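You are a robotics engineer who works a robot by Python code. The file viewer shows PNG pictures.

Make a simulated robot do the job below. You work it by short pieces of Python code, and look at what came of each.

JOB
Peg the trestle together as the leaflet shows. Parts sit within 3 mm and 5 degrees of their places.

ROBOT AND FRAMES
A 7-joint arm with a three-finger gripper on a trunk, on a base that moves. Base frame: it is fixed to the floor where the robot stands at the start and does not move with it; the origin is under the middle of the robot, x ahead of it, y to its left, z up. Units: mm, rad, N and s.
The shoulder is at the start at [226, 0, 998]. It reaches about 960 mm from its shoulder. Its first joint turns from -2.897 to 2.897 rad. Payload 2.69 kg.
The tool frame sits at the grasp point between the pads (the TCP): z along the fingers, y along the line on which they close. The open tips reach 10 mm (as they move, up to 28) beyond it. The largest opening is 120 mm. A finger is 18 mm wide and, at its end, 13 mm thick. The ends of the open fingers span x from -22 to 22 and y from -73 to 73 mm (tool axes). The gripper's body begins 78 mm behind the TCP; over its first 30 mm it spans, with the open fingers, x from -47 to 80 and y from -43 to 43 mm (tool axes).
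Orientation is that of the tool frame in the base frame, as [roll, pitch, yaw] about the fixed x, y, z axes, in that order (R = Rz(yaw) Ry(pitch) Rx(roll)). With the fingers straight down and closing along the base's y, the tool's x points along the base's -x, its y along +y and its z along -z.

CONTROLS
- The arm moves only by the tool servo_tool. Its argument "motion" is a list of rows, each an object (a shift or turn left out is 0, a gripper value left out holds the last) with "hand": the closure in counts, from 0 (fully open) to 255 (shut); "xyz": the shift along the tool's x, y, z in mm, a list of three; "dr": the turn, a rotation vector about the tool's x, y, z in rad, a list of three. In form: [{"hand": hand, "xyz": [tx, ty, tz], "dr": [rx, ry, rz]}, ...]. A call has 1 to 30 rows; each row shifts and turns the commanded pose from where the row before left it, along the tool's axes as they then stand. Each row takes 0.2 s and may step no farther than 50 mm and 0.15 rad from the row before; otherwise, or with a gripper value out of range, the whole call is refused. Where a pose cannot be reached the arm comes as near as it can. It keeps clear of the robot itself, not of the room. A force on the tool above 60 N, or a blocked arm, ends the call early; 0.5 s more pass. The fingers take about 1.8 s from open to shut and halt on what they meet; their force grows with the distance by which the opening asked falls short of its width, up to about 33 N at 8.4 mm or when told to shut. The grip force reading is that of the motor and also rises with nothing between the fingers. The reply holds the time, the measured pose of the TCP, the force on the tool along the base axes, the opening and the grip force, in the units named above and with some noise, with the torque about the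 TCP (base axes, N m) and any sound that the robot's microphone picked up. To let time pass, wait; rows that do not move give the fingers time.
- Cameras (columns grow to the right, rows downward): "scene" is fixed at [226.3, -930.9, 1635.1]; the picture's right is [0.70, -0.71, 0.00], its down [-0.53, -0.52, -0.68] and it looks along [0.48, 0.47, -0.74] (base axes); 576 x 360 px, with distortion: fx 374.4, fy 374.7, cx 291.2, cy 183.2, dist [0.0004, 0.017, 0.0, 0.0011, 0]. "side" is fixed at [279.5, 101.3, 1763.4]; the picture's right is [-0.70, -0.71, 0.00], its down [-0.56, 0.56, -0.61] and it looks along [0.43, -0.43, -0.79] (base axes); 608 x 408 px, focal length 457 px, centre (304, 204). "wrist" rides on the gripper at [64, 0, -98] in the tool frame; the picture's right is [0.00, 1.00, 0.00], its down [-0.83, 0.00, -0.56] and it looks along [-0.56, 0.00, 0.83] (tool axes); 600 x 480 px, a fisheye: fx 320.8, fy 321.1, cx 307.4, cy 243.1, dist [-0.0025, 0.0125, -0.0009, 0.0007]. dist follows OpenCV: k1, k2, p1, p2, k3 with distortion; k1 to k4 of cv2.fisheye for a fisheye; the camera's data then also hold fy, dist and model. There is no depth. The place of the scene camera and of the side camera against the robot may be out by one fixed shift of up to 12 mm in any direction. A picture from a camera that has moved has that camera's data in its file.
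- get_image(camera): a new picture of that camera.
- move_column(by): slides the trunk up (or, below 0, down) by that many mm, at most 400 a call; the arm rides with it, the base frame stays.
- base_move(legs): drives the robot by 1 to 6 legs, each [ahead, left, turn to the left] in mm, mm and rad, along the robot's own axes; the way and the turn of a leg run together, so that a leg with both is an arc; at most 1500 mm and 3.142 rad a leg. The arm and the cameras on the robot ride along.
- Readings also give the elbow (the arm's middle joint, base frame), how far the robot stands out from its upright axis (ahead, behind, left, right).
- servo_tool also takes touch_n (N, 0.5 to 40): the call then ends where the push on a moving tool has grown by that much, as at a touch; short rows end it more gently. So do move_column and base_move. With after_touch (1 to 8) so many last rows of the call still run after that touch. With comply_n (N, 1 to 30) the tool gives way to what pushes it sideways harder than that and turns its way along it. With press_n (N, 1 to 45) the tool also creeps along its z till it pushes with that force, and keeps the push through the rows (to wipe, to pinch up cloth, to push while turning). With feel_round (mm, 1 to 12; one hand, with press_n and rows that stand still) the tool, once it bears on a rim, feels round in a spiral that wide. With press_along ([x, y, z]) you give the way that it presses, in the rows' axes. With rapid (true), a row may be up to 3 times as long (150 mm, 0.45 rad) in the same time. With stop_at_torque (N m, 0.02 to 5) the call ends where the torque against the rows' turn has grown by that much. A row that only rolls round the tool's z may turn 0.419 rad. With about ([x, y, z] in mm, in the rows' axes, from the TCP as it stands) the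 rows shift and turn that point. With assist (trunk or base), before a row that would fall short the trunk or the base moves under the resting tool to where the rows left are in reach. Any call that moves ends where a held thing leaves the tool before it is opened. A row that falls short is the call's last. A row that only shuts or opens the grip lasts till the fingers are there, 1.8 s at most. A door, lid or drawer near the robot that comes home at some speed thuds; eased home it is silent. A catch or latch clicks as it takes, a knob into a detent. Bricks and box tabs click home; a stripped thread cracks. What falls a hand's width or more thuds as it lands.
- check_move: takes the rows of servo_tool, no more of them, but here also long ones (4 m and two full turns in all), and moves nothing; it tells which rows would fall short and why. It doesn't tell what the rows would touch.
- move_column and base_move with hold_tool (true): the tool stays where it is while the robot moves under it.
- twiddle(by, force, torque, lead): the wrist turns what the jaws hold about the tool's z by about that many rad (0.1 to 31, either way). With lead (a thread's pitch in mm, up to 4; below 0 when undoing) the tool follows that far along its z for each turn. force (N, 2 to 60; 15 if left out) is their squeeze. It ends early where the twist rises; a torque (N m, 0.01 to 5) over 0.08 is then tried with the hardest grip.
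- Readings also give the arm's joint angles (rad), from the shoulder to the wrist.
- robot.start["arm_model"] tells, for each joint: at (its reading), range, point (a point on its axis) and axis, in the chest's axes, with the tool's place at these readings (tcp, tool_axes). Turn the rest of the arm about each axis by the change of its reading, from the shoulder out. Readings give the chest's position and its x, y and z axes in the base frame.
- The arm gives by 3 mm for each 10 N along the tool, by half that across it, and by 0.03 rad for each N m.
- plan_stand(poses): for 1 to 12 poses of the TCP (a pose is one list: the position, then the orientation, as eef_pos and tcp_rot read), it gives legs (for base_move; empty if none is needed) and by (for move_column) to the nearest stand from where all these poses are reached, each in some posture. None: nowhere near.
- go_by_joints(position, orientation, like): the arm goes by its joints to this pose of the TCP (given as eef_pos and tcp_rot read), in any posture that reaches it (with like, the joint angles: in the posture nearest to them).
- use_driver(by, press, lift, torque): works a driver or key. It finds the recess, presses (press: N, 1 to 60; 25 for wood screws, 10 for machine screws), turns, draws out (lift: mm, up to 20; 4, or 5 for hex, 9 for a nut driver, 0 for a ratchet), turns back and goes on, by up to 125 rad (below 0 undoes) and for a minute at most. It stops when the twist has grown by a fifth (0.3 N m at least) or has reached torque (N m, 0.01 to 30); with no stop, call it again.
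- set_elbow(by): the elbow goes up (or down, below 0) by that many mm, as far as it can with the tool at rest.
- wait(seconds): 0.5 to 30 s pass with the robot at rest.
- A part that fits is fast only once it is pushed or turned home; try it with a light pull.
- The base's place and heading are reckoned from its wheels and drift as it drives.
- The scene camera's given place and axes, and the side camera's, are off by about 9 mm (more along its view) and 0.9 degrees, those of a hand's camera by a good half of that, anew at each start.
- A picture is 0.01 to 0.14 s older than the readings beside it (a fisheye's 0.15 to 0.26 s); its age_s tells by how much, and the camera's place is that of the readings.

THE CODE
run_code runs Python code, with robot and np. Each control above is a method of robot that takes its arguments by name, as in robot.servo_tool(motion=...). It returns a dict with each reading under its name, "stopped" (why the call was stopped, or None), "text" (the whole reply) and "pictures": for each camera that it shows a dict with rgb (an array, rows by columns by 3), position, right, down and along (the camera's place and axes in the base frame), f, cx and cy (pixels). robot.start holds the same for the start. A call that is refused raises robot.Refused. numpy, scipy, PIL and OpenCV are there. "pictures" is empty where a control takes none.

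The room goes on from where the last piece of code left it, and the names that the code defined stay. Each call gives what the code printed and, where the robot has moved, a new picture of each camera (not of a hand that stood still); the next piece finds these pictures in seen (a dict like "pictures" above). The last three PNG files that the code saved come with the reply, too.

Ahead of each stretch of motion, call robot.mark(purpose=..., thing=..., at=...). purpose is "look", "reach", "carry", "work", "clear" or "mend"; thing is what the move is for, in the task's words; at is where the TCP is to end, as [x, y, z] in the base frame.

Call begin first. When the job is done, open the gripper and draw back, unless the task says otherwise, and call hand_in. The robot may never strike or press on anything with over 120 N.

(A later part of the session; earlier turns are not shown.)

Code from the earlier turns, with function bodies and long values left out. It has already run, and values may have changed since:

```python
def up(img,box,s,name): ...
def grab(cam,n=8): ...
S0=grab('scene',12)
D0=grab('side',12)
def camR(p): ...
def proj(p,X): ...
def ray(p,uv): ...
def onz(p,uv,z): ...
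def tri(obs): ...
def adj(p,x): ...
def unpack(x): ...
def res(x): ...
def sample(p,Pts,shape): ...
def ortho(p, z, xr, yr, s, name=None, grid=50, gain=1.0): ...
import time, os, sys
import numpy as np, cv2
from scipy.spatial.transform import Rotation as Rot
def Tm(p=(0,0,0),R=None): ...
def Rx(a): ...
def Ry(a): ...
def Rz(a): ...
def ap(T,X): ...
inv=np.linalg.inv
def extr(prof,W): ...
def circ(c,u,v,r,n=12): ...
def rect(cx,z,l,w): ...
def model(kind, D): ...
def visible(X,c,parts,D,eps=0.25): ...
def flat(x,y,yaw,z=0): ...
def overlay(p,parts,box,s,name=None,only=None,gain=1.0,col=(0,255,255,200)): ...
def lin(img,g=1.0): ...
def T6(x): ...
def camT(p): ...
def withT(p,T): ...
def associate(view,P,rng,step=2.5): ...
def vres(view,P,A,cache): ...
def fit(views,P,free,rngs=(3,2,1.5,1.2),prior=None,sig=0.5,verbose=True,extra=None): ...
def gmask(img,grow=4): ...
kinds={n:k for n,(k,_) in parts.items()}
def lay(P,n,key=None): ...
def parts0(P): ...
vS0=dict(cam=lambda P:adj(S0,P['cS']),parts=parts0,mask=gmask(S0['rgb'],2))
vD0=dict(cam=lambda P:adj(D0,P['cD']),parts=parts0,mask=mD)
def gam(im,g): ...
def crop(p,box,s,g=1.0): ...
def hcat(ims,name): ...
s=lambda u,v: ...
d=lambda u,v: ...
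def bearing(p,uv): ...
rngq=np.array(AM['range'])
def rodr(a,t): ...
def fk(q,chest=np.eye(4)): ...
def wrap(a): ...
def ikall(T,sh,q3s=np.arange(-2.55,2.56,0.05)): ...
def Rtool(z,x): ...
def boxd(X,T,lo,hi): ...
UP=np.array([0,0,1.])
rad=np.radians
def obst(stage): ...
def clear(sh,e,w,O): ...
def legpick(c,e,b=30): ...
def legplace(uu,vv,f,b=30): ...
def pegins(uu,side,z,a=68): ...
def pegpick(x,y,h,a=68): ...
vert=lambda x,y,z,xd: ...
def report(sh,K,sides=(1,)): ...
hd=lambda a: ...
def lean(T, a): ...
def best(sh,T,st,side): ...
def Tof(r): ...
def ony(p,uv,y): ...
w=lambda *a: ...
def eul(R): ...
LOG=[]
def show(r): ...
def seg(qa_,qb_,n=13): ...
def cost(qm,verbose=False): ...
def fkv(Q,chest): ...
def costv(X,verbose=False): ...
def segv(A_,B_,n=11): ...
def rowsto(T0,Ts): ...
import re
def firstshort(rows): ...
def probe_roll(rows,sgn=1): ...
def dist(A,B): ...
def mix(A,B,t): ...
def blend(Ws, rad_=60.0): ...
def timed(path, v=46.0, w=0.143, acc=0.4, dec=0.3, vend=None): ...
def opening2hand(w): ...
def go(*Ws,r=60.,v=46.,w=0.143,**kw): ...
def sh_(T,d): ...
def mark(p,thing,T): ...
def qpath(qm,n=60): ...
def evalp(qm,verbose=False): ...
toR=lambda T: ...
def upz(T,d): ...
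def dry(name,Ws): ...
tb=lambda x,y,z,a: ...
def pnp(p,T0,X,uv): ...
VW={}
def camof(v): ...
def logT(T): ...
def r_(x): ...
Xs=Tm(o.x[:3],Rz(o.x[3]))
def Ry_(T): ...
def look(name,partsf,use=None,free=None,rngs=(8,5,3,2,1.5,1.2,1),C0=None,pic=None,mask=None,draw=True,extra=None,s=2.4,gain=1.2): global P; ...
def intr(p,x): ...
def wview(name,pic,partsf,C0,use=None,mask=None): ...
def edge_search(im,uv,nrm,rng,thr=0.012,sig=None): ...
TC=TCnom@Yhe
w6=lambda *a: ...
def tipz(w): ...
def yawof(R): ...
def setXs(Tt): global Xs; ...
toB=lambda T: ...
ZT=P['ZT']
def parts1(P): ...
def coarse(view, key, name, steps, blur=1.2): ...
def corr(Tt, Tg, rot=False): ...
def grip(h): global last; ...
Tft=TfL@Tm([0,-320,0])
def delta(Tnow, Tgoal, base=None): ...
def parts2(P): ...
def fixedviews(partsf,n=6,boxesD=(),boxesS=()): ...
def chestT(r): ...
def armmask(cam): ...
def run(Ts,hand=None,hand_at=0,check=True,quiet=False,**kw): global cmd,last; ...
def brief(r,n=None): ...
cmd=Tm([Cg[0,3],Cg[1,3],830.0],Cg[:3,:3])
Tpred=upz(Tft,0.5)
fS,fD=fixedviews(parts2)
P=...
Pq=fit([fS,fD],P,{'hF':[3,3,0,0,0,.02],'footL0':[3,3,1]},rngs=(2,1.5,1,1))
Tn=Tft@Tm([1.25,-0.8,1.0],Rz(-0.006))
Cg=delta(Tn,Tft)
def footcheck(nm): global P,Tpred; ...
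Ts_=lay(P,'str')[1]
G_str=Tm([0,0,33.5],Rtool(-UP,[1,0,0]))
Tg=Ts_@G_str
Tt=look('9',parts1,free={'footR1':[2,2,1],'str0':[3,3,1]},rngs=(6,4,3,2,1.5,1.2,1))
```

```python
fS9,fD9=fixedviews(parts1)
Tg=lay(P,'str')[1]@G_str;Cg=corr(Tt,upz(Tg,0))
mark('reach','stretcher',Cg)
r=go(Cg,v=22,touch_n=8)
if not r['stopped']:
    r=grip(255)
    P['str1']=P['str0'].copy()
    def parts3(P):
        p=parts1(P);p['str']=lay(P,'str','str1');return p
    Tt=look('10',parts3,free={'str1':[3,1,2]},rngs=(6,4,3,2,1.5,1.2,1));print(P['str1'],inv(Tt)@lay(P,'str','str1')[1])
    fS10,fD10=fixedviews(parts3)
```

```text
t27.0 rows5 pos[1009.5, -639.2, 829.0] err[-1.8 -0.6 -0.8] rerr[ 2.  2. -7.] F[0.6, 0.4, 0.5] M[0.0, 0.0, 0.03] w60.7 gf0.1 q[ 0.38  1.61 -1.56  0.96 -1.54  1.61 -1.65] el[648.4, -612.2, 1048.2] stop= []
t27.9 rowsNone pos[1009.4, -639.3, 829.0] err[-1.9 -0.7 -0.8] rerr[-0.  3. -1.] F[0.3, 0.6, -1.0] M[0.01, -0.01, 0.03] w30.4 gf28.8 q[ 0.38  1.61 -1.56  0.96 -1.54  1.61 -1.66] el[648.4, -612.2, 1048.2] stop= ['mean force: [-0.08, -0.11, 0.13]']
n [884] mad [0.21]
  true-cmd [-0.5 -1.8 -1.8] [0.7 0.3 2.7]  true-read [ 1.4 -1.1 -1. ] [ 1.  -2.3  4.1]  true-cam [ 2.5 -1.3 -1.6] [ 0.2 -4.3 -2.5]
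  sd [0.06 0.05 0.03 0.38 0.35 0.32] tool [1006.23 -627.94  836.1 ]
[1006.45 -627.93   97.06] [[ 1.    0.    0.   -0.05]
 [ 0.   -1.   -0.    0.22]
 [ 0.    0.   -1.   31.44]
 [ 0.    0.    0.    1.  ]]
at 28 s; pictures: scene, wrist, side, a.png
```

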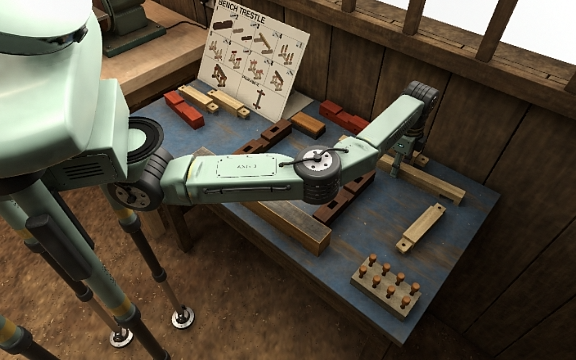

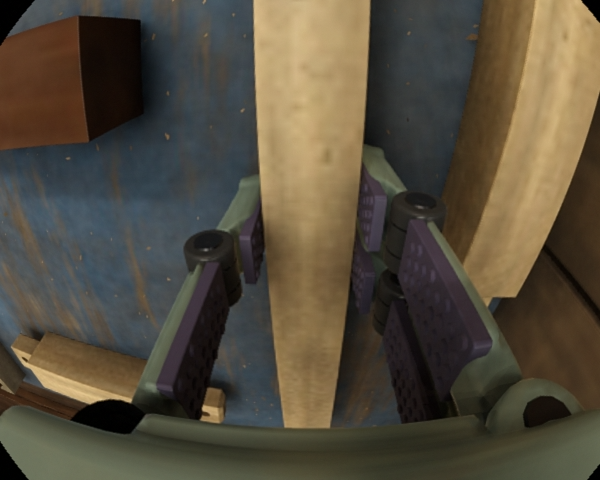

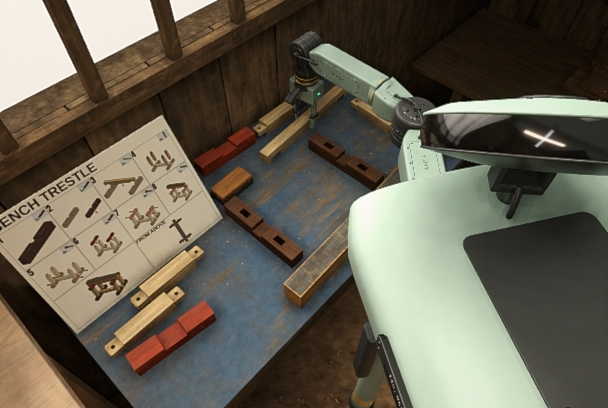

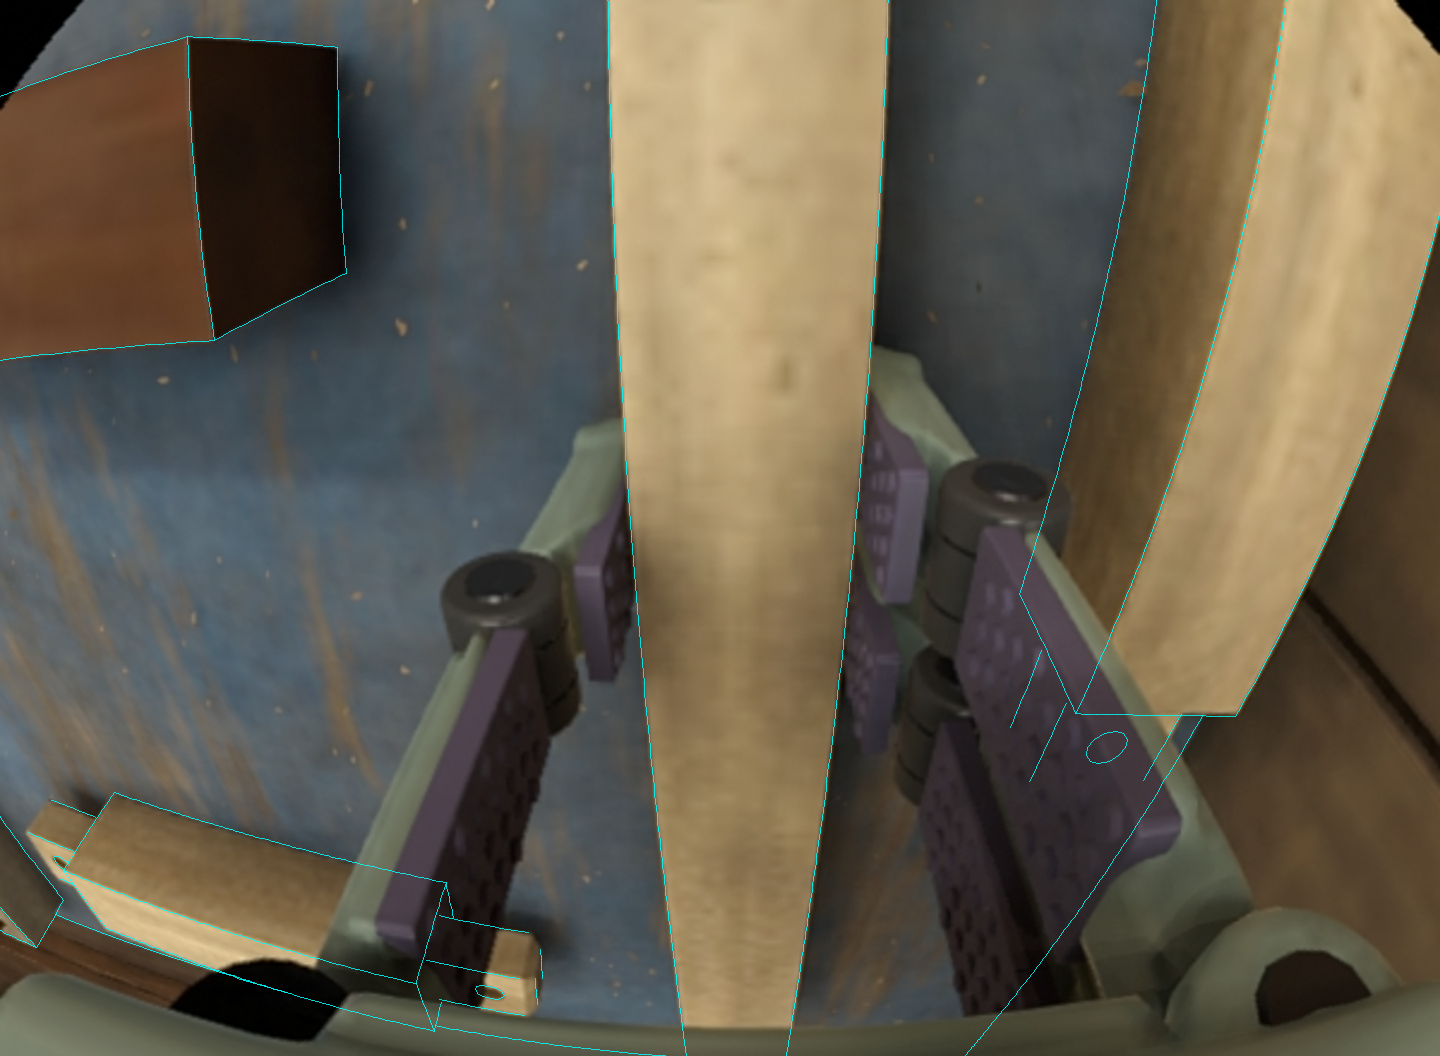

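```python
P['wi']=np.r_[P['wi'][:3],0.,0.];P['si']=np.r_[P['si'][:3],0.,0.];P['di']=np.r_[P['di'][:3],0.,0.]
def intr(p,x):
    q=dict(p);q['cx']=p['cx']+x[0];q['cy']=p['cy']+x[1];q['f']=p['f']*(1+x[2]);q['fy']=p.get('fy',p['f'])*(1+x[2]+x[4])
    if 'dist' in p:q['dist']=np.array(p['dist'],float);q['dist'][0]+=x[3]
    return q
P['dstr']=np.zeros(2)
def parts3(P):
    p=parts1(P);p['str']=('str',p['str'][1]@Tm([0,P['dstr'][0],0],Rz(P['dstr'][1])));return p
VW['10']['parts']=parts3;fS10['parts']=parts3;fD10['parts']=parts3
free={n+'0':[3,3,1] for n in kinds if n!='block'};free.update(tL=5,tW=5,rL=2,rW=2,bW=1,footR1=[3,3,1],dstr=[2,.02],wi=[1,1,.005,.005,.002],si=[.5,.5,.003,.003,0],di=[.5,.5,.003,0,0],footL0=0)
free['cS']=[8,8,8,.01,.01,.01];free['cD']=[8,8,8,.01,.01,.01]
vs=['0','1','2','9','10']
for n in vs:free['v'+n]=[5,5,5,.02,.02,.02]
t=time.time()
P=fit([vS0,vD0,fS9,fD9,fD10]+[VW[n] for n in vs],P,free,rngs=(1.5,1.2,1));print(time.time()-t)
print(P['wi']*[1,1,1e3,1e3,1e3],P['si']*[1,1,1e3,1e3,1e3],P['di']*[1,1,1e3,1e3,1e3],P['dstr']);print([ (n,P[n+'0']) for n in kinds],P['footR1'])
print(logT(inv(lay(P,'footL')[1])@lay(P,'footR','footR1')[1])*[1,1,1,1e3,1e3,1e3])
Tt=camof(VW['10'])@inv(TC);Hs=inv(Tt)@parts3(P)['str'][1];print(Hs,Tt[:3,3]-(Xs@cmd)[:3,3])
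```

```text
n [1542, 1678, 1042, 1302, 1249, 1360, 1264, 1223, 1104, 892] mad [0.11, 0.1, 0.12, 0.09, 0.09, 0.18, 0.15, 0.23, 0.15, 0.2]
11.668530464172363
[-0.16  0.11 -0.87  1.06  0.33] [-0.05 -0.35 -3.4  -3.08  0.  ] [ 0.12 -0.01 -0.71  0.    0.  ] [ 0.02 -0.  ]
[('footL', array([ 799.77, -264.56,    2.42])), ('footR', array([ 835.5 , -707.31,   -0.69])), ('leg1', array([804.48,  71.77,  92.48])), ('leg2', array([861.18, -26.15,  92.57])), ('leg3', array([1081.39, -582.26,   92.61])), ('leg4', array([ 868.36, -790.25,   -2.12])), ('head1', array([731.73,  52.41,  85.08])), ('head2', array([1078.3 , -373.47,   89.95])), ('str', array([1006.12, -626.17,   97.03])), ('beam', array([ 631.51, -417.83,   94.41])), ('table', array([ 843.34, -352.42,   92.46])), ('rack', array([ 662.77, -816.35,   92.44])), ('block', array([ 962., -303.,   93.]))] [ 811.77 -584.31    2.66]
[  -1.52 -319.98    0.      0.      0.      4.24]
[[ 1.    0.    0.    2.57]
 [ 0.   -1.    0.    0.02]
 [ 0.   -0.   -1.   31.45]
 [ 0.    0.    0.    1.  ]] [-0.32 -2.58 -1.81]
at 28 s; pictures: none, as the robot has not moved
```

```python
def strplace(P):
    a=lay(P,'footL')[1][:3,3];b=lay(P,'footR','footR1')[1][:3,3];d=a-b
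    return Tm((a+b)/2+[0,0,12],Rz(np.arctan2(d[1],d[0])))
Tst=strplace(P);Tnow=parts3(P)['str'][1]
Cg=delta(Tnow,Tst);Cg=sh_(Cg,[-0.3,-1.2,-1])
mark('carry','stretcher',Cg)
r=go(upz(cmd,62),upz(Cg,52),upz(Cg,35),r=25,v=40)
Tpred=upz(Tst,35);P['hS']=np.zeros(6)
def parts4(P):
    p=parts1(P);p['str']=('str',Tpred@T6(P['hS']));return p
Tt=look('11',parts4,free={'hS':[1,3,3,.01,.02,.02]},rngs=(6,4,3,2,1.5,1.2,1));print(P['hS']*[1,1,1,1e3,1e3,1e3])
print('by hand',logT(inv(Tpred)@Tt@Hs)*[1,1,1,1e3,1e3,1e3])
fS,fD=fixedviews(parts4)
Pq=fit([fS,fD],P,{'hS':[3,3,3,0,.02,.02]},rngs=(2,1.5,1,1));print(Pq['hS']*[1,1,1,1e3,1e3,1e3],fit.sd)
hcat([overlay(fD['cam'](Pq),parts4(Pq),(215,110,400,280),5,gain=1.3),overlay(fS['cam'](Pq),parts4(Pq),(220,100,390,240),5,gain=1.3)],'b.png')
```

```text
t30.7 rows12 pos[812.2, -434.2, 875.3] err[-1.4  1.  -0.5] rerr[-3.  5. -4.] F[0.6, 0.8, -2.6] M[-0.02, -0.01, 0.01] w30.4 gf33.0 q[ 0.71  1.69 -1.43  2.1  -1.4   1.64 -0.76] el[545.5, -674.9, 1083.6] stop= []
n [867] mad [0.23]
  true-cmd [ 1.8 -0.8  0.7] [-5.7  0.9 -4. ]  true-read [ 3.3 -1.8  1.2] [-2.5 -3.5  0.1]  true-cam [ 5.5 -2.3  0.4] [-2.1 -2.5 -3.5]
  sd [0.26 0.16 0.12 0.61 0.58 0.48] tool [ 807.9  -426.49  884.6 ]
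[-0.   -2.11  1.27  0.74  3.28 -5.86]
by hand [ 0.26 -2.04  1.48  2.25  6.16 -6.22]
n [957, 1253] mad [0.11, 0.09]
[ 0.51 -0.04 -0.97  0.74  4.82 -3.28] {'hS': array([0.36, 0.37, 0.58, 0.  , 0.  ])}
at 31 s; pictures: scene, wrist, side, a.png, b.png
```

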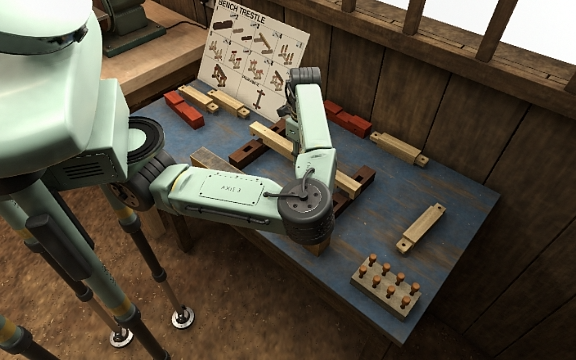

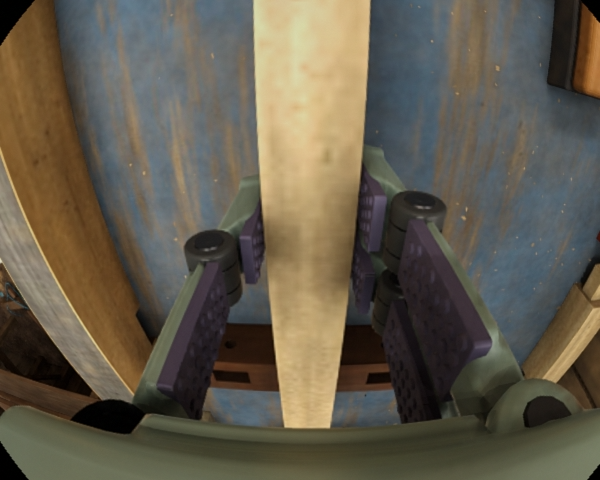

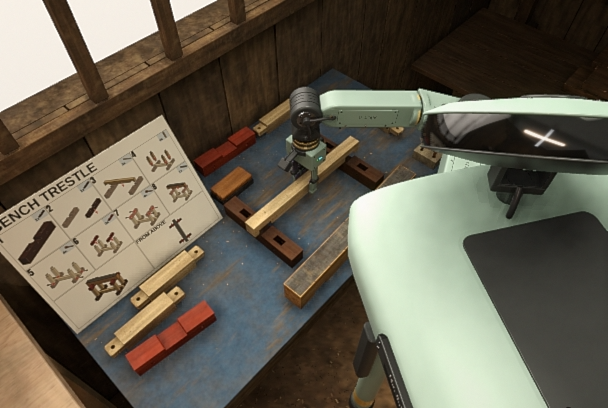

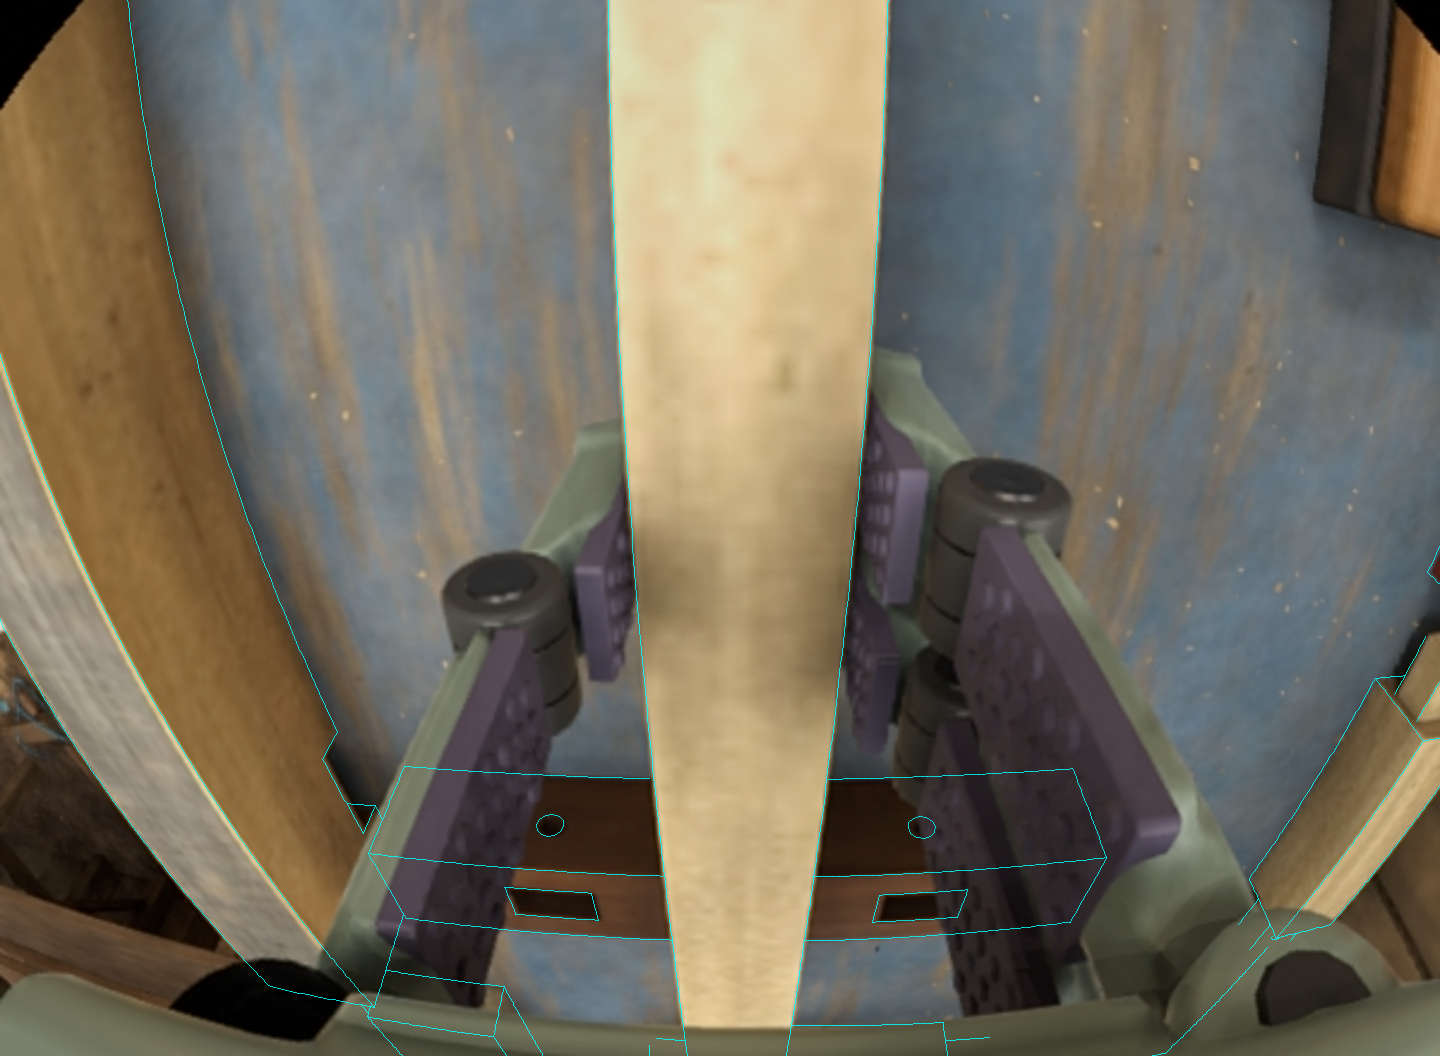

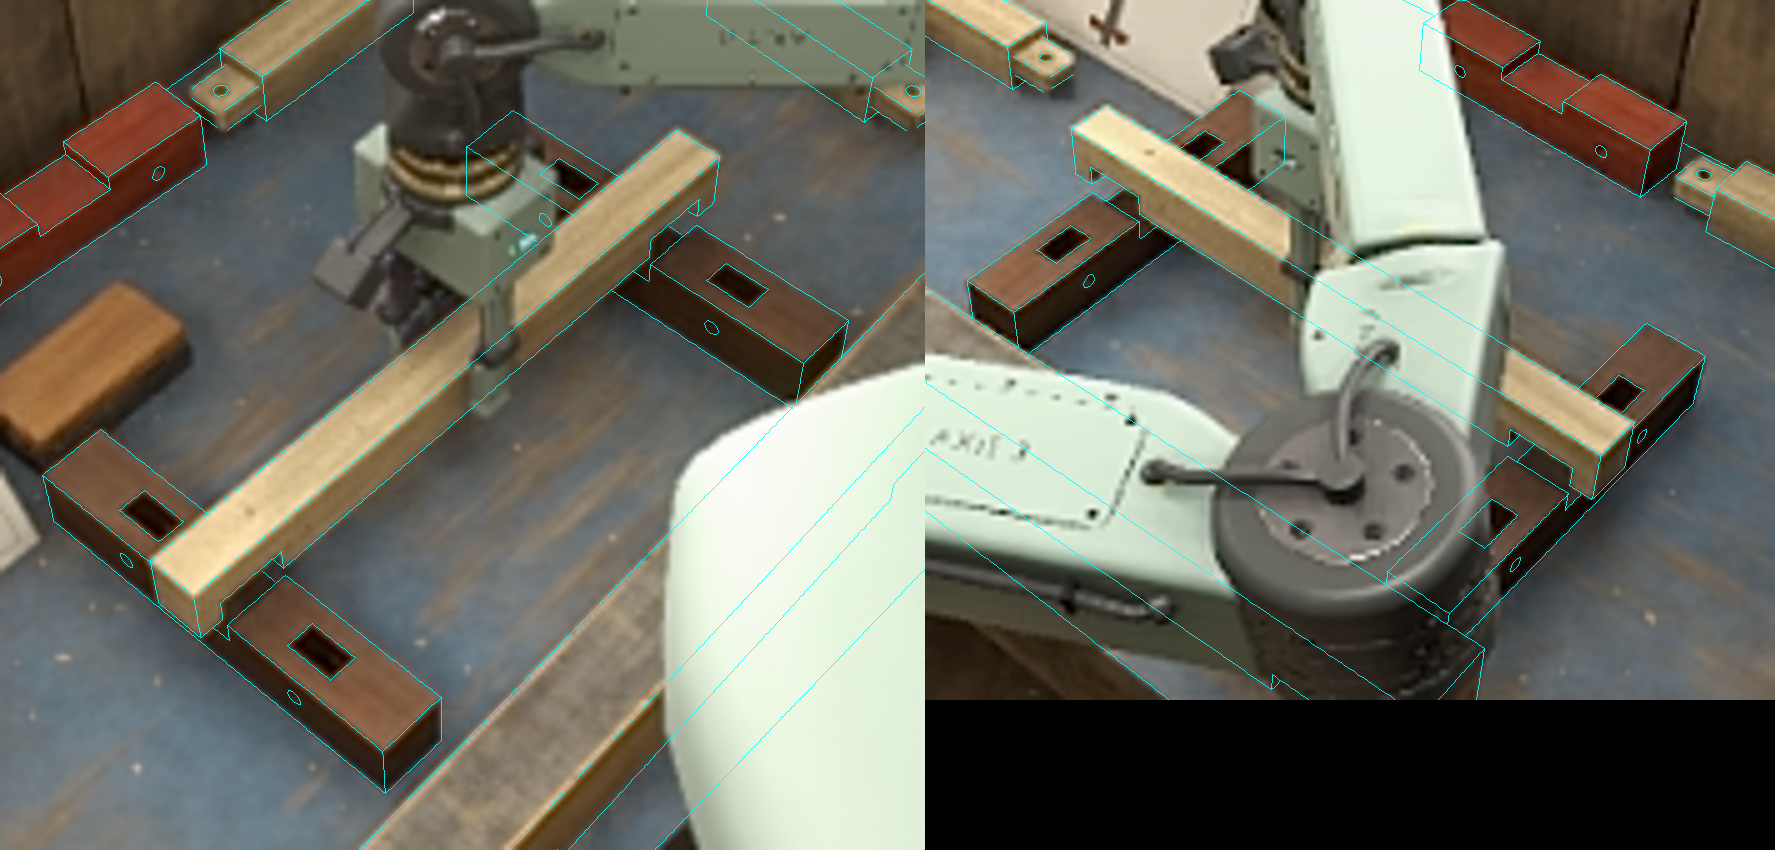

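```python
def relrep(Q):
    p=parts4(Q);S_=p['str'][1]
    for n in('footL','footR'):
        T=inv(S_)@p[n][1];print('  ',n,T[:3,3],round(wrap(yawof(T)+np.pi/2)*1e3,1),end='')
    print()
VW['11']['use']=['footR','str']
Pw=fit([VW['11']],P,{'v11':[3,3,3,.003,.003,.003],'hS':[0,3,3,.01,.02,.02]},rngs=(2,1.5,1,1));relrep(Pw);print((camof(dict(cam=lambda _:VW['11']['cam'](Pw)))@inv(TC))[:3,3]-(Xs@cmd)[:3,3])
Pq=fit([fS,fD],P,{'hS':[3,3,3,0,.02,.02],'footL0':[2,2,1],'footR1':[2,2,1]},rngs=(2,1.5,1,1));relrep(Pq);print(Pq['footL0'],Pq['footR1'])
for f_ in(fS,fD):
    Pz=dict(P);Pz['hS']=np.array([0,0,-0.7,0,0.004,-0.004])
    Pz=fit([f_],Pz,{'hS':[3,3,0,0,0,.02],'footL0':[2,2,1],'footR1':[2,2,1]},rngs=(2,1.5,1,1));relrep(Pz);print(Pz['footL0'],Pz['footR1'])
overlay(VW['11']['cam'](Pw),parts4(Pw),(200,300,410,430),7,'a.png',gain=1.6)
```

```text
n [374] mad [0.18]
   footL [160.06   1.45 -47.59] 9.8   footR [-159.91   -0.17  -48.09] 14.0
[ 0.37 -2.08  0.2 ]
n [958, 1251] mad [0.11, 0.09]
   footL [159.77   0.72 -45.26] 8.8   footR [-160.42   -0.74  -46.81] 10.6
[ 799.58 -264.5     2.46] [ 811.99 -584.46    2.57]
n [956] mad [0.11]
   footL [159.91   0.92 -45.66] 8.3   footR [-160.69   -1.26  -46.94] 12.1
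[ 798.99 -264.32    2.47] [ 812.36 -584.65    2.69]
n [1250] mad [0.09]
   footL [159.72   0.54 -45.66] 8.3   footR [-160.3    -0.61  -46.94] 11.6
[ 799.59 -264.54    2.47] [ 811.87 -584.33    2.66]
at 31 s; pictures: a.png
```

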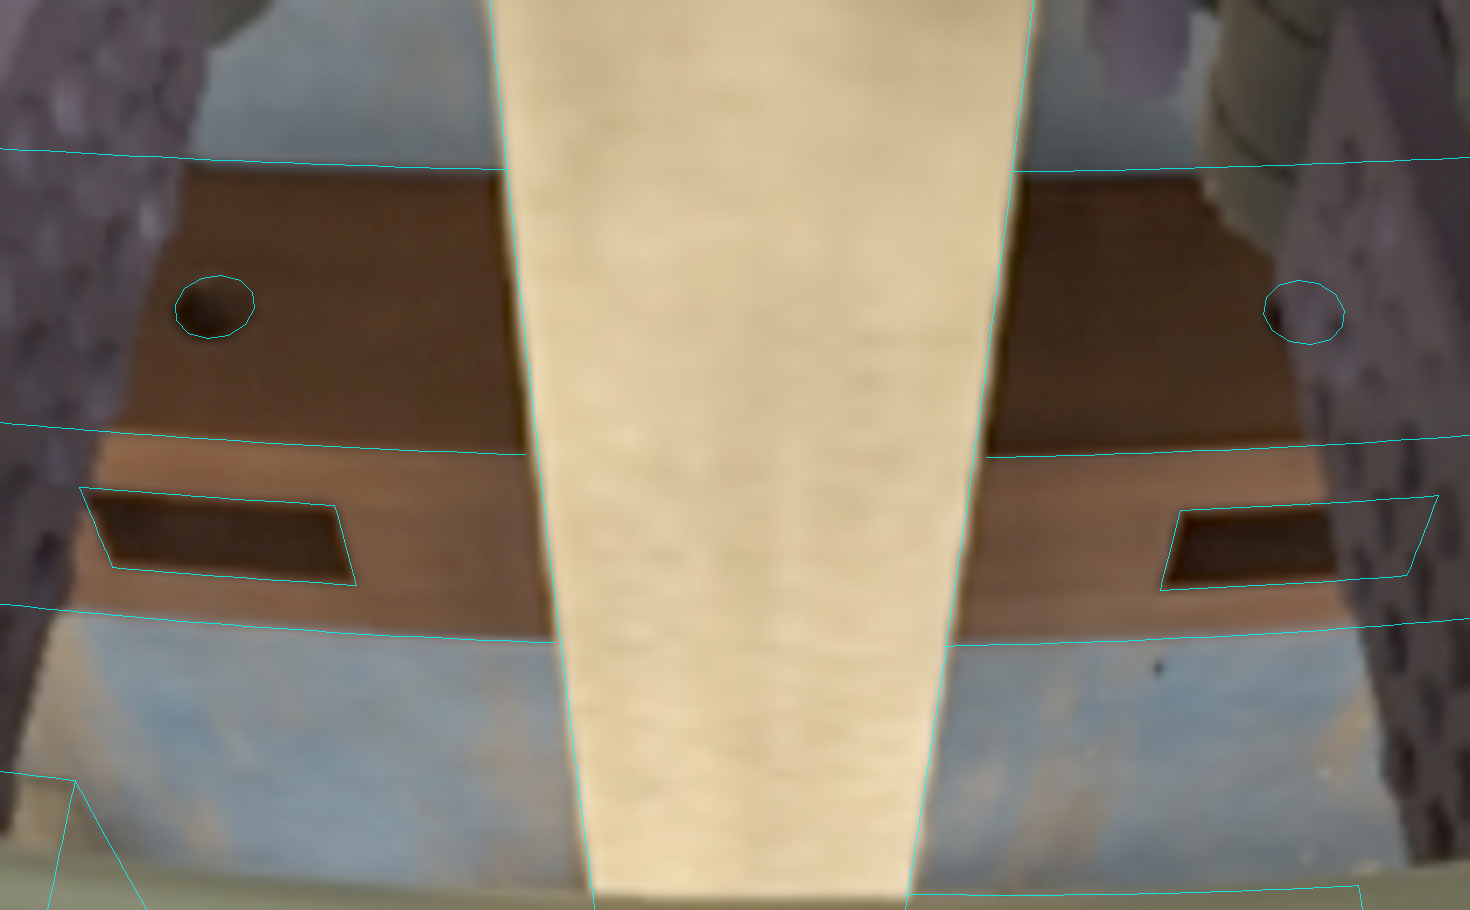

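```python
Tn=Tpred.copy();Tgoal=Tn@Tm([-0.2,0.1,0],Rz(0.0044)@Ry(-0.004))
C1_=delta(Tn,Tgoal);zseat=cmd[2,3]-34.4
mark('carry','stretcher',upz(C1_,-34.4))
r=go(upz(C1_,-2),upz(C1_,-38),r=0,v=12,touch_n=6);print(zseat,cmd[2,3])
```

```text
t33.2 rows6 pos[813.4, -435.0, 841.4] err[-0.1  0.6  0. ] rerr[-2.  5. -2.] F[-0.3, -0.3, -1.4] M[-0.01, 0.03, -0.07] w30.4 gf33.1 q[ 0.72  1.63 -1.49  2.11 -1.48  1.61 -0.76] el[547.0, -678.4, 1062.7] stop=stopped in row 6: the force on the tool changed by as much as was asked; the commanded pose now lies on the ro []
841.3935417112524 841.4
at 33 s; pictures: scene, wrist, side
```

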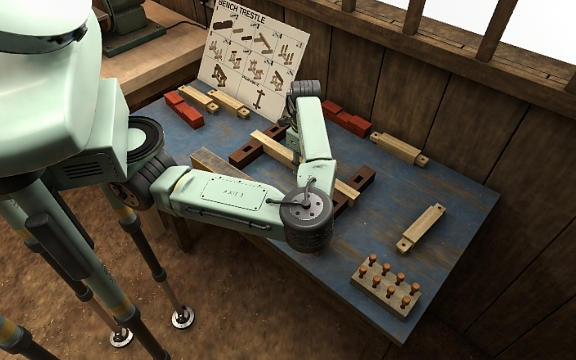

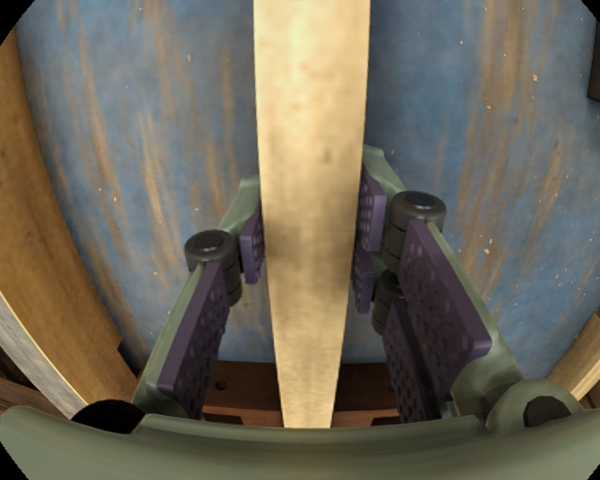

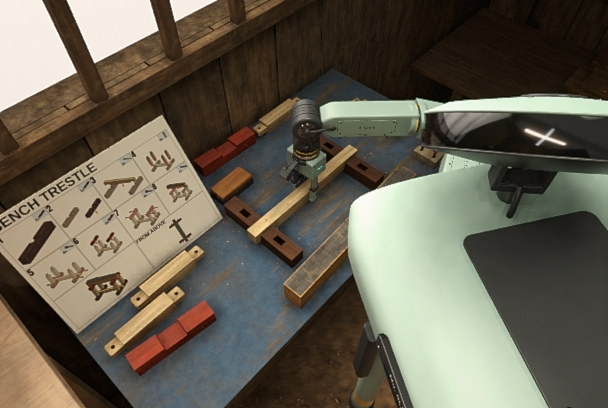

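```python
Cs=cmd.copy();mark('work','stretcher',Cs)
r=run([upz(Cs,-3),upz(Cs,-6),upz(Cs,-6),upz(Cs,-6)])
Tpred=Tst.copy();P['hS']=np.zeros(6)
fS,fD=fixedviews(parts4)
Pq=fit([fS,fD],P,{'hS':[3,3,3,0,.02,.02],'footL0':[2,2,1],'footR1':[2,2,1]},rngs=(2,1.5,1,1));relrep(Pq);print(Pq['footL0'],Pq['footR1'],Pq['hS'])
```

```text
t34.0 rows4 pos[813.4, -435.0, 841.3] err[-0.1  0.6  5.9] rerr[-2.  5. -2.] F[-1.4, 0.2, 11.4] M[0.01, 0.13, -0.02] w30.4 gf32.7 q[ 0.72  1.63 -1.49  2.11 -1.48  1.61 -0.77] el[545.6, -675.4, 1060.4] stop= ['mean force: [-0.77, -0.72, 11.63]']
n [958, 1224] mad [0.11, 0.09]
   footL [160.26   0.28 -11.9 ] 1.7   footR [-160.08    0.64  -11.38] 4.6
[ 799.65 -264.29    2.4 ] [ 812.18 -584.38    2.57] [-0.01 -0.61 -0.36  0.   -0.    0.  ]
at 34 s; pictures: scene, wrist, side
```

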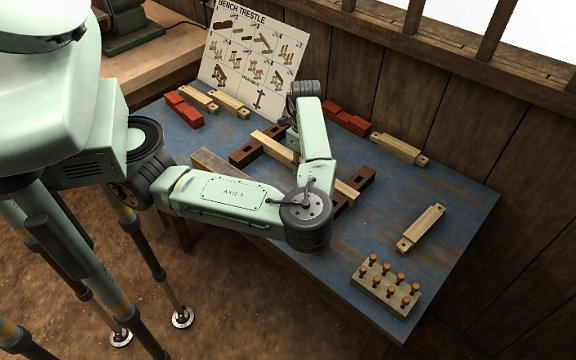

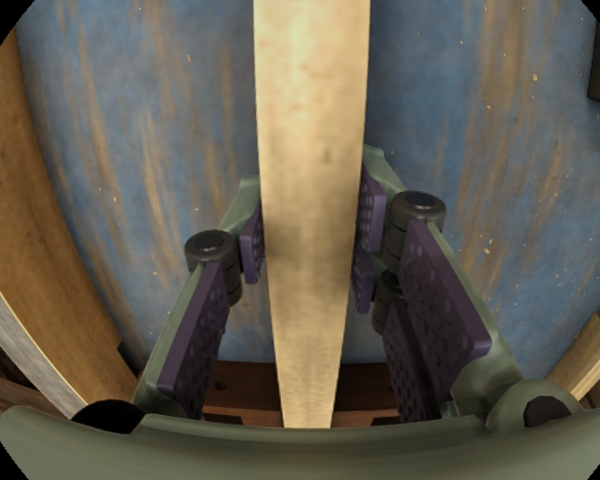

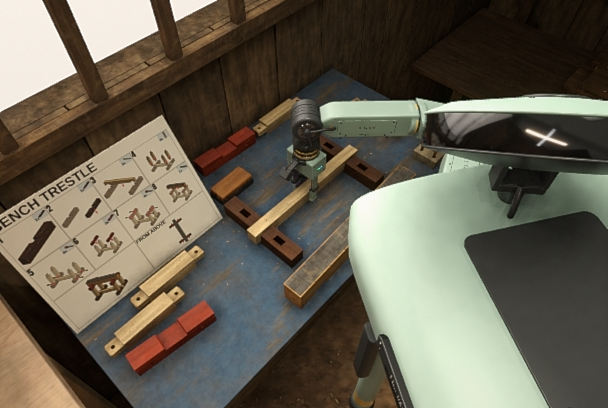

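```python
cS=adj(intr(S0,P['si']),P['cS']);cD=adj(intr(D0,P['di']),P['cD']);cW0=VW['0']['cam'](P)
Xc,e=tri([(cS,np.array([395/5,520/5])),(cW0,np.array([1381,346])/2.4)]);print(Xc,e)
print(onz(cS,[[197,30],[150,56],[110,82]],Xc[2]),onz(cD,[[0,318],[78,408]],Xc[2]))
print(onz(cS,[[118,50],[165,28]],Xc[2]))
ortho(cS,Xc[2],(300,1200),(0,700),1.2,'a.png',gain=1.3)
```

```text
[475.41 241.33 885.03] [array([-0.5,  0.1]), array([-0.7,  1.2])]
[[1045.75  380.06  885.03]
 [ 797.65  337.68  885.03]
 [ 607.79  285.25  885.03]] [[989.86 285.27 885.03]
 [715.14 256.94 885.03]]
[[736.54 461.38 885.03]
 [963.27 487.35 885.03]]
at 34 s; pictures: a.png
```

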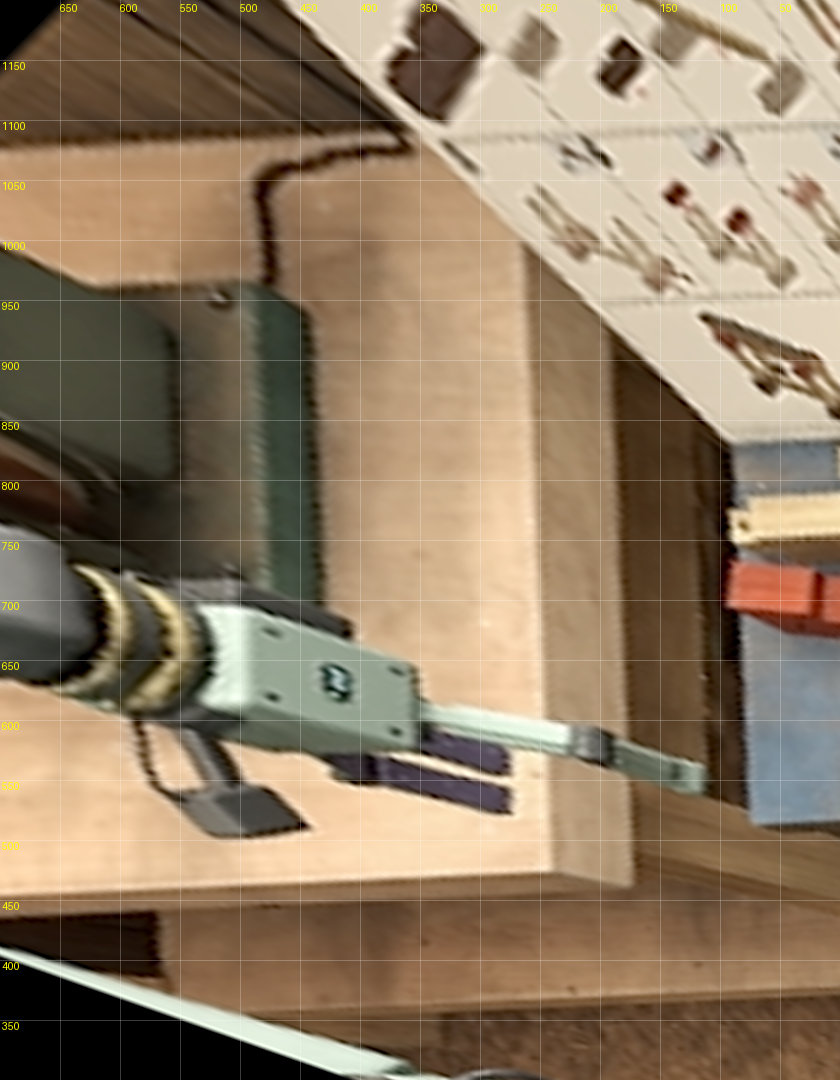

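```python
P['footL1']=Pq['footL0'].copy();P['footR1']=Pq['footR1'].copy()
# trestle frame: origin on the bench midway between the feet, x along the feet
a,b=P['footL1'],P['footR1'];P['TR']=np.r_[(a[:2]+b[:2])/2,2.42];print(P['TR'])
shS=ap(Xs@chestT(last),[100,0,0]);print(shS)
def Gleg(beta,tx,clr=3.5):
    b=rad(beta);return Tm([tx,0,27*np.cos(b)+22*np.sin(b)+clr-18],Rtool([-np.sin(b),0,-np.cos(b)],[1,0,0]))
def TRf(P):return Tm([P['TR'][0],P['TR'][1],P['ZT']],Rz(rad(P['TR'][2])))
def legat(P,uu,vv,f=1):  # standing leg; its z (the face that was up) points back along -f
    return TRf(P)@Tm([uu,vv,105],np.c_[[0,0,1],np.cross([0,-f,0],[0,0,1]),[0,-f,0]])
for beta in(10,15,20,25,30,35):
    line=f'{beta}: '
    for tx in(0,30):
        G=Gleg(beta,tx)
        for nm,T in(('p4',lay(P,'leg4')[1]@G),('RN',upz(legat(P,-60,-160)@G,25)),('RF',upz(legat(P,60,-160)@G,25))):
            bb=best(shS,T,'',-1);line+=f' {nm}/{tx}:{bb[0]:.0f}'+(f'(q4 {bb[1][3]:.2f})' if bb[1] is not None else '')
    print(line)
```

```text
[ 805.91 -424.34    2.42]
[ 400.78 -338.49 1043.4 ]
10:  p4/0:76(q4 0.88) RN/0:32(q4 1.29) RF/0:9(q4 0.79) p4/30:77(q4 0.65) RN/30:30(q4 1.30) RF/30:8(q4 0.81)
15:  p4/0:71(q4 0.74) RN/0:40(q4 1.31) RF/0:16(q4 0.83) p4/30:58(q4 0.37) RN/30:36(q4 1.32) RF/30:14(q4 0.84)
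20:  p4/0:54(q4 0.55) RN/0:48(q4 1.34) RF/0:25(q4 0.87) p4/30:-99 RN/30:43(q4 1.34) RF/30:21(q4 0.88)
25:  p4/0:-99 RN/0:56(q4 1.37) RF/0:35(q4 0.92) p4/30:-99 RN/30:51(q4 1.37) RF/30:30(q4 0.91)
30:  p4/0:-99 RN/0:59(q4 1.41) RF/0:46(q4 0.97) p4/30:-99 RN/30:54(q4 1.40) RF/30:40(q4 0.96)
35:  p4/0:-99 RN/0:67(q4 1.45) RF/0:55(q4 1.02) p4/30:-99 RN/30:54(q4 1.44) RF/30:47(q4 1.00)
at 34 s; pictures: none, as the robot has not moved
```

```python
P['str2']=np.r_[Pq['hS'][1]*-1+Tst[0,3],Tst[1,3],np.degrees(yawof(Tst))]
ST={n:(lambda P,n=n:lay(P,n)) for n in kinds}
ST['footL']=lambda P:lay(P,'footL','footL1');ST['footR']=lambda P:lay(P,'footR','footR1')
ST['str']=lambda P:('str',upz(lay(P,'str','str2')[1],12))
def snap():
    S_=dict(ST);return lambda P:{n:f(P) for n,f in S_.items()}
def legseat(P,foot,uu,f=1):return ST[foot](P)[1]@Tm([uu,0,105],np.c_[[0,0,1],np.cross([0,-f,0],[0,0,1]),[0,-f,0]])
ROOM={'wall':(Tm([1120,-256,0],Rz(rad(2.47))),[0,-2000,0],[100,2000,2000]),'sill':(Tm([1100,-256,0],Rz(rad(2.47))),[0,-2000,1085],[100,2000,2000]),
'leaflet':(Tm([911,-224,ZT],Rz(rad(2.47))@Ry(rad(29.6))),[0,0,0],[10,420,303]),'prop':(Tm([911,-224,ZT],Rz(rad(2.47))),[150,0,0],[200,420,265]),'bench2':(Tm([475,241,0],Rz(rad(2.47))),[0,0,0],[700,1000,885])}
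def boxpts(lo,hi,st=9):
    g=[np.linspace(a,b,max(2,int(np.ceil((b-a)/st))+1)) for a,b in zip(lo,hi)];X=np.stack(np.meshgrid(*g,indexing='ij'),-1).reshape(-1,3)
    return X[((X<=np.array(lo)+1e-6)|(X>=np.array(hi)-1e-6)).any(1)]
def handpts(wd):
    tz=tipz(wd);h=wd/2;X=[]
    for x0,x1,sg in((-9,9,-1),(4,22,1),(-22,-4,1)):
        F=[boxpts([x0,h,tz-48],[x1,h+13,tz],6.5),boxpts([x0-1,h+3,tz-60],[x1+1,h+21,tz-44])]
        F+=[np.array([[x,(h+20)*(1-t)+36*t,(tz-55)*(1-t)-80*t] for x in(x0,x1) for t in np.linspace(0,1,6)])]
        X.append(np.vstack(F)*[1,sg,1])
    X+=[boxpts([-47,-43,-135],[32,43,-78],15),boxpts([45,-16,-122],[80,16,-84],12),boxpts([-38,-38,-200],[38,38,-135],20)]
    return np.vstack(X)
def emul(Ts):
    q=np.array(last['joint angles'],float);ch=Xs@chestT(last);out=[]
    for T in Ts:
        T=Xs@T
        for it in range(6):
            Tq,O,A=fk(q,ch);e=np.r_[(T[:3,3]-Tq[:3,3])/300,Rot.from_matrix(T[:3,:3]@Tq[:3,:3].T).as_rotvec()]
            J=np.r_[np.cross(A,Tq[:3,3]-O).T/300,A.T];Ji=J.T@np.linalg.inv(J@J.T+1e-4*np.eye(6))
            g=np.maximum(0,0.25-(q-rngq[:,0]))-np.maximum(0,0.25-(rngq[:,1]-q))
            q=q+Ji@e+(np.eye(7)-Ji@J)@g*0.5
        out.append((q.copy(),fk(q,ch)[1]))
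    return out
def clearance(Ts,wd,held=None,skip=(),pr=True,extra_obs=None):
    B=dict(ROOM);B.update(extra_obs or {})
    for n,(kind,T) in snap()(P).items():
        if n in skip:continue
        for i,(lo,hi) in enumerate(model(kind,P)[1]):B[f'{n}.{i}']=(T,lo,hi)
    if 'pegs' not in skip:B['pegs']=(ST['rack'](P)[1],[-62,-26,0],[62,26,70])
    hp=handpts(wd);res={}
    def upd(k,d,i):
        if d<res.get(k,(1e9,))[0]:res[k]=(round(float(d),1),i)
    if held is not None:
        hx=ap(held[1],np.vstack([boxpts(lo,hi,8) for lo,hi in model(held[0],P)[1]]))
    em=emul(Ts);A_=[cmd]+list(Ts);tt=np.linspace(0,1,8)[:,None]
    for i in range(len(Ts)):
        O=em[i][1];arm=np.vstack([O[1]+tt*(O[3]-O[1]),O[3]+tt*(O[5]-O[3])]);rr=np.r_[np.full(8,62),np.linspace(60,52,8)]
        for T in(mix(A_[i],A_[i+1],.5),A_[i+1]):
            T=Xs@T;Xh=ap(T,hp)
            for n,o in B.items():
                k=n.split('.')[0];upd('hand-'+k,boxd(Xh,*o).min(),i);upd('arm-'+k,(boxd(arm,*o)-rr).min(),i)
                if held is not None:upd('held-'+k,boxd(ap(T,hx),*o).min(),i)
    Q=np.array([e[0] for e in em]);lim=np.minimum(Q-rngq[:,0],rngq[:,1]-Q).min(0)
    if pr:print('rows',len(Ts),{k:v for k,v in sorted(res.items(),key=lambda t:t[1]) if v[0]<(45 if k.startswith('arm') else 25)},'lim',lim.round(2),'qend',Q[-1])
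    return res
def plan(*Ws,r=60.,v=46.,w=0.143,**k):return timed(blend([cmd,*Ws],r),v,w,**k)
mark('clear','stretcher',upz(Cs,50))
r=run([upz(Cs,-1)],hand=opening2hand(54),quiet=True);r=grip(opening2hand(54)) if r['grip_width']<50 else r
GL=Gleg(30,30);Tg=lay(P,'leg1')[1]@GL
Ts=plan(upz(cmd,75),toB(sh_(Tg,[0,-60,85])),toB(upz(Tg,45)),r=[50,40])
c=clearance(Ts,54,skip=('str',))
```

```text
rows 16 {'hand-leg1': (16.6, 15), 'hand-head1': (18.3, 15)} lim [1.68 0.18 0.32 0.46 1.41 0.11 2.23] qend [-1.19  1.91 -2.24  0.82 -1.03  1.86 -0.36]
at 35 s; pictures: scene, wrist, side
```

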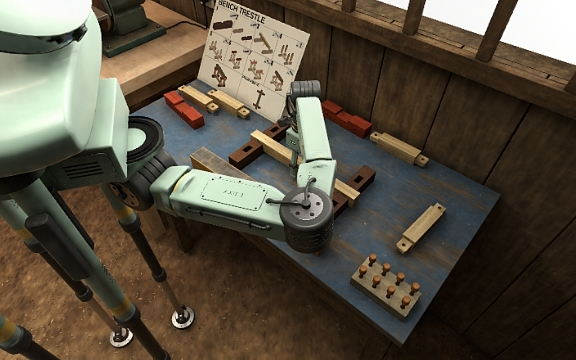

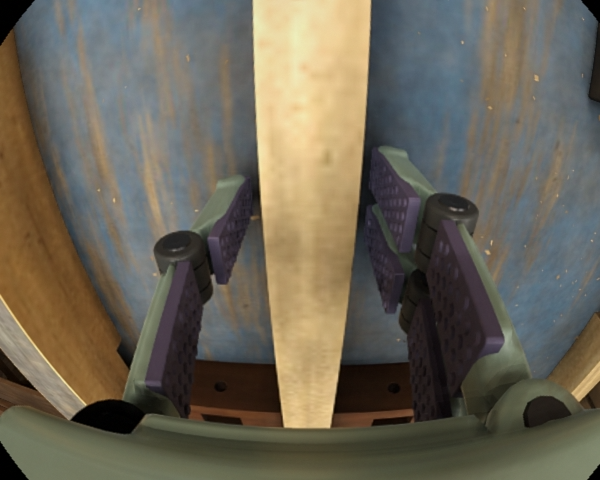

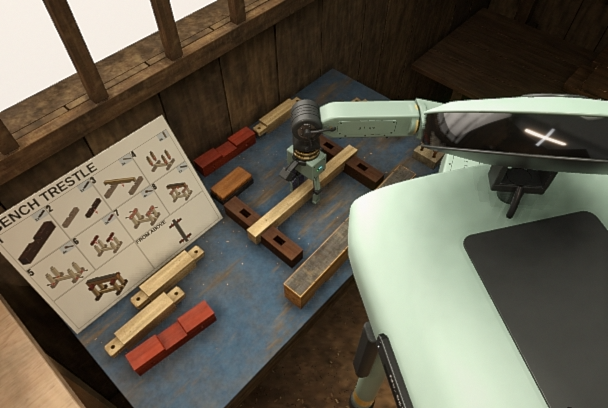

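```python
mark('reach','leg',toB(Tg))
r=run(Ts)
pf=snap()
Tt=look('12',pf,free={'leg10':[3,3,1],'footL1':[1,1,.3]},rngs=(6,4,3,2,1.5,1.2,1));print(P['leg10'],P['footL1'])
```

```text
t38.5 rows16 pos[817.2, 92.2, 879.5] err[-1.2  0.   0.1] rerr[-2.  7. -3.] F[0.0, 0.6, 0.8] M[-0.03, 0.0, -0.04] w53.8 gf0.1 q[-1.13  1.81 -1.97  0.81 -1.27  1.96 -0.32] el[692.1, -127.7, 1108.2] stop= []
n [1457] mad [0.26]
  true-cmd [1.  0.5 0. ] [-4.4  6.2  0.5]  true-read [ 2.2  0.5 -0. ] [-2.7 -0.3  3.9]  true-cam [ 2.3 -0.4 -0.8] [-3.2 -1.4 -0.4]
  sd [0.08 0.06 0.04 0.19 0.3  0.47] tool [804.17 102.23 887.59]
[804.56  71.99  92.35] [ 799.22 -264.25    2.44]
at 38 s; pictures: scene, wrist, side, a.png
```

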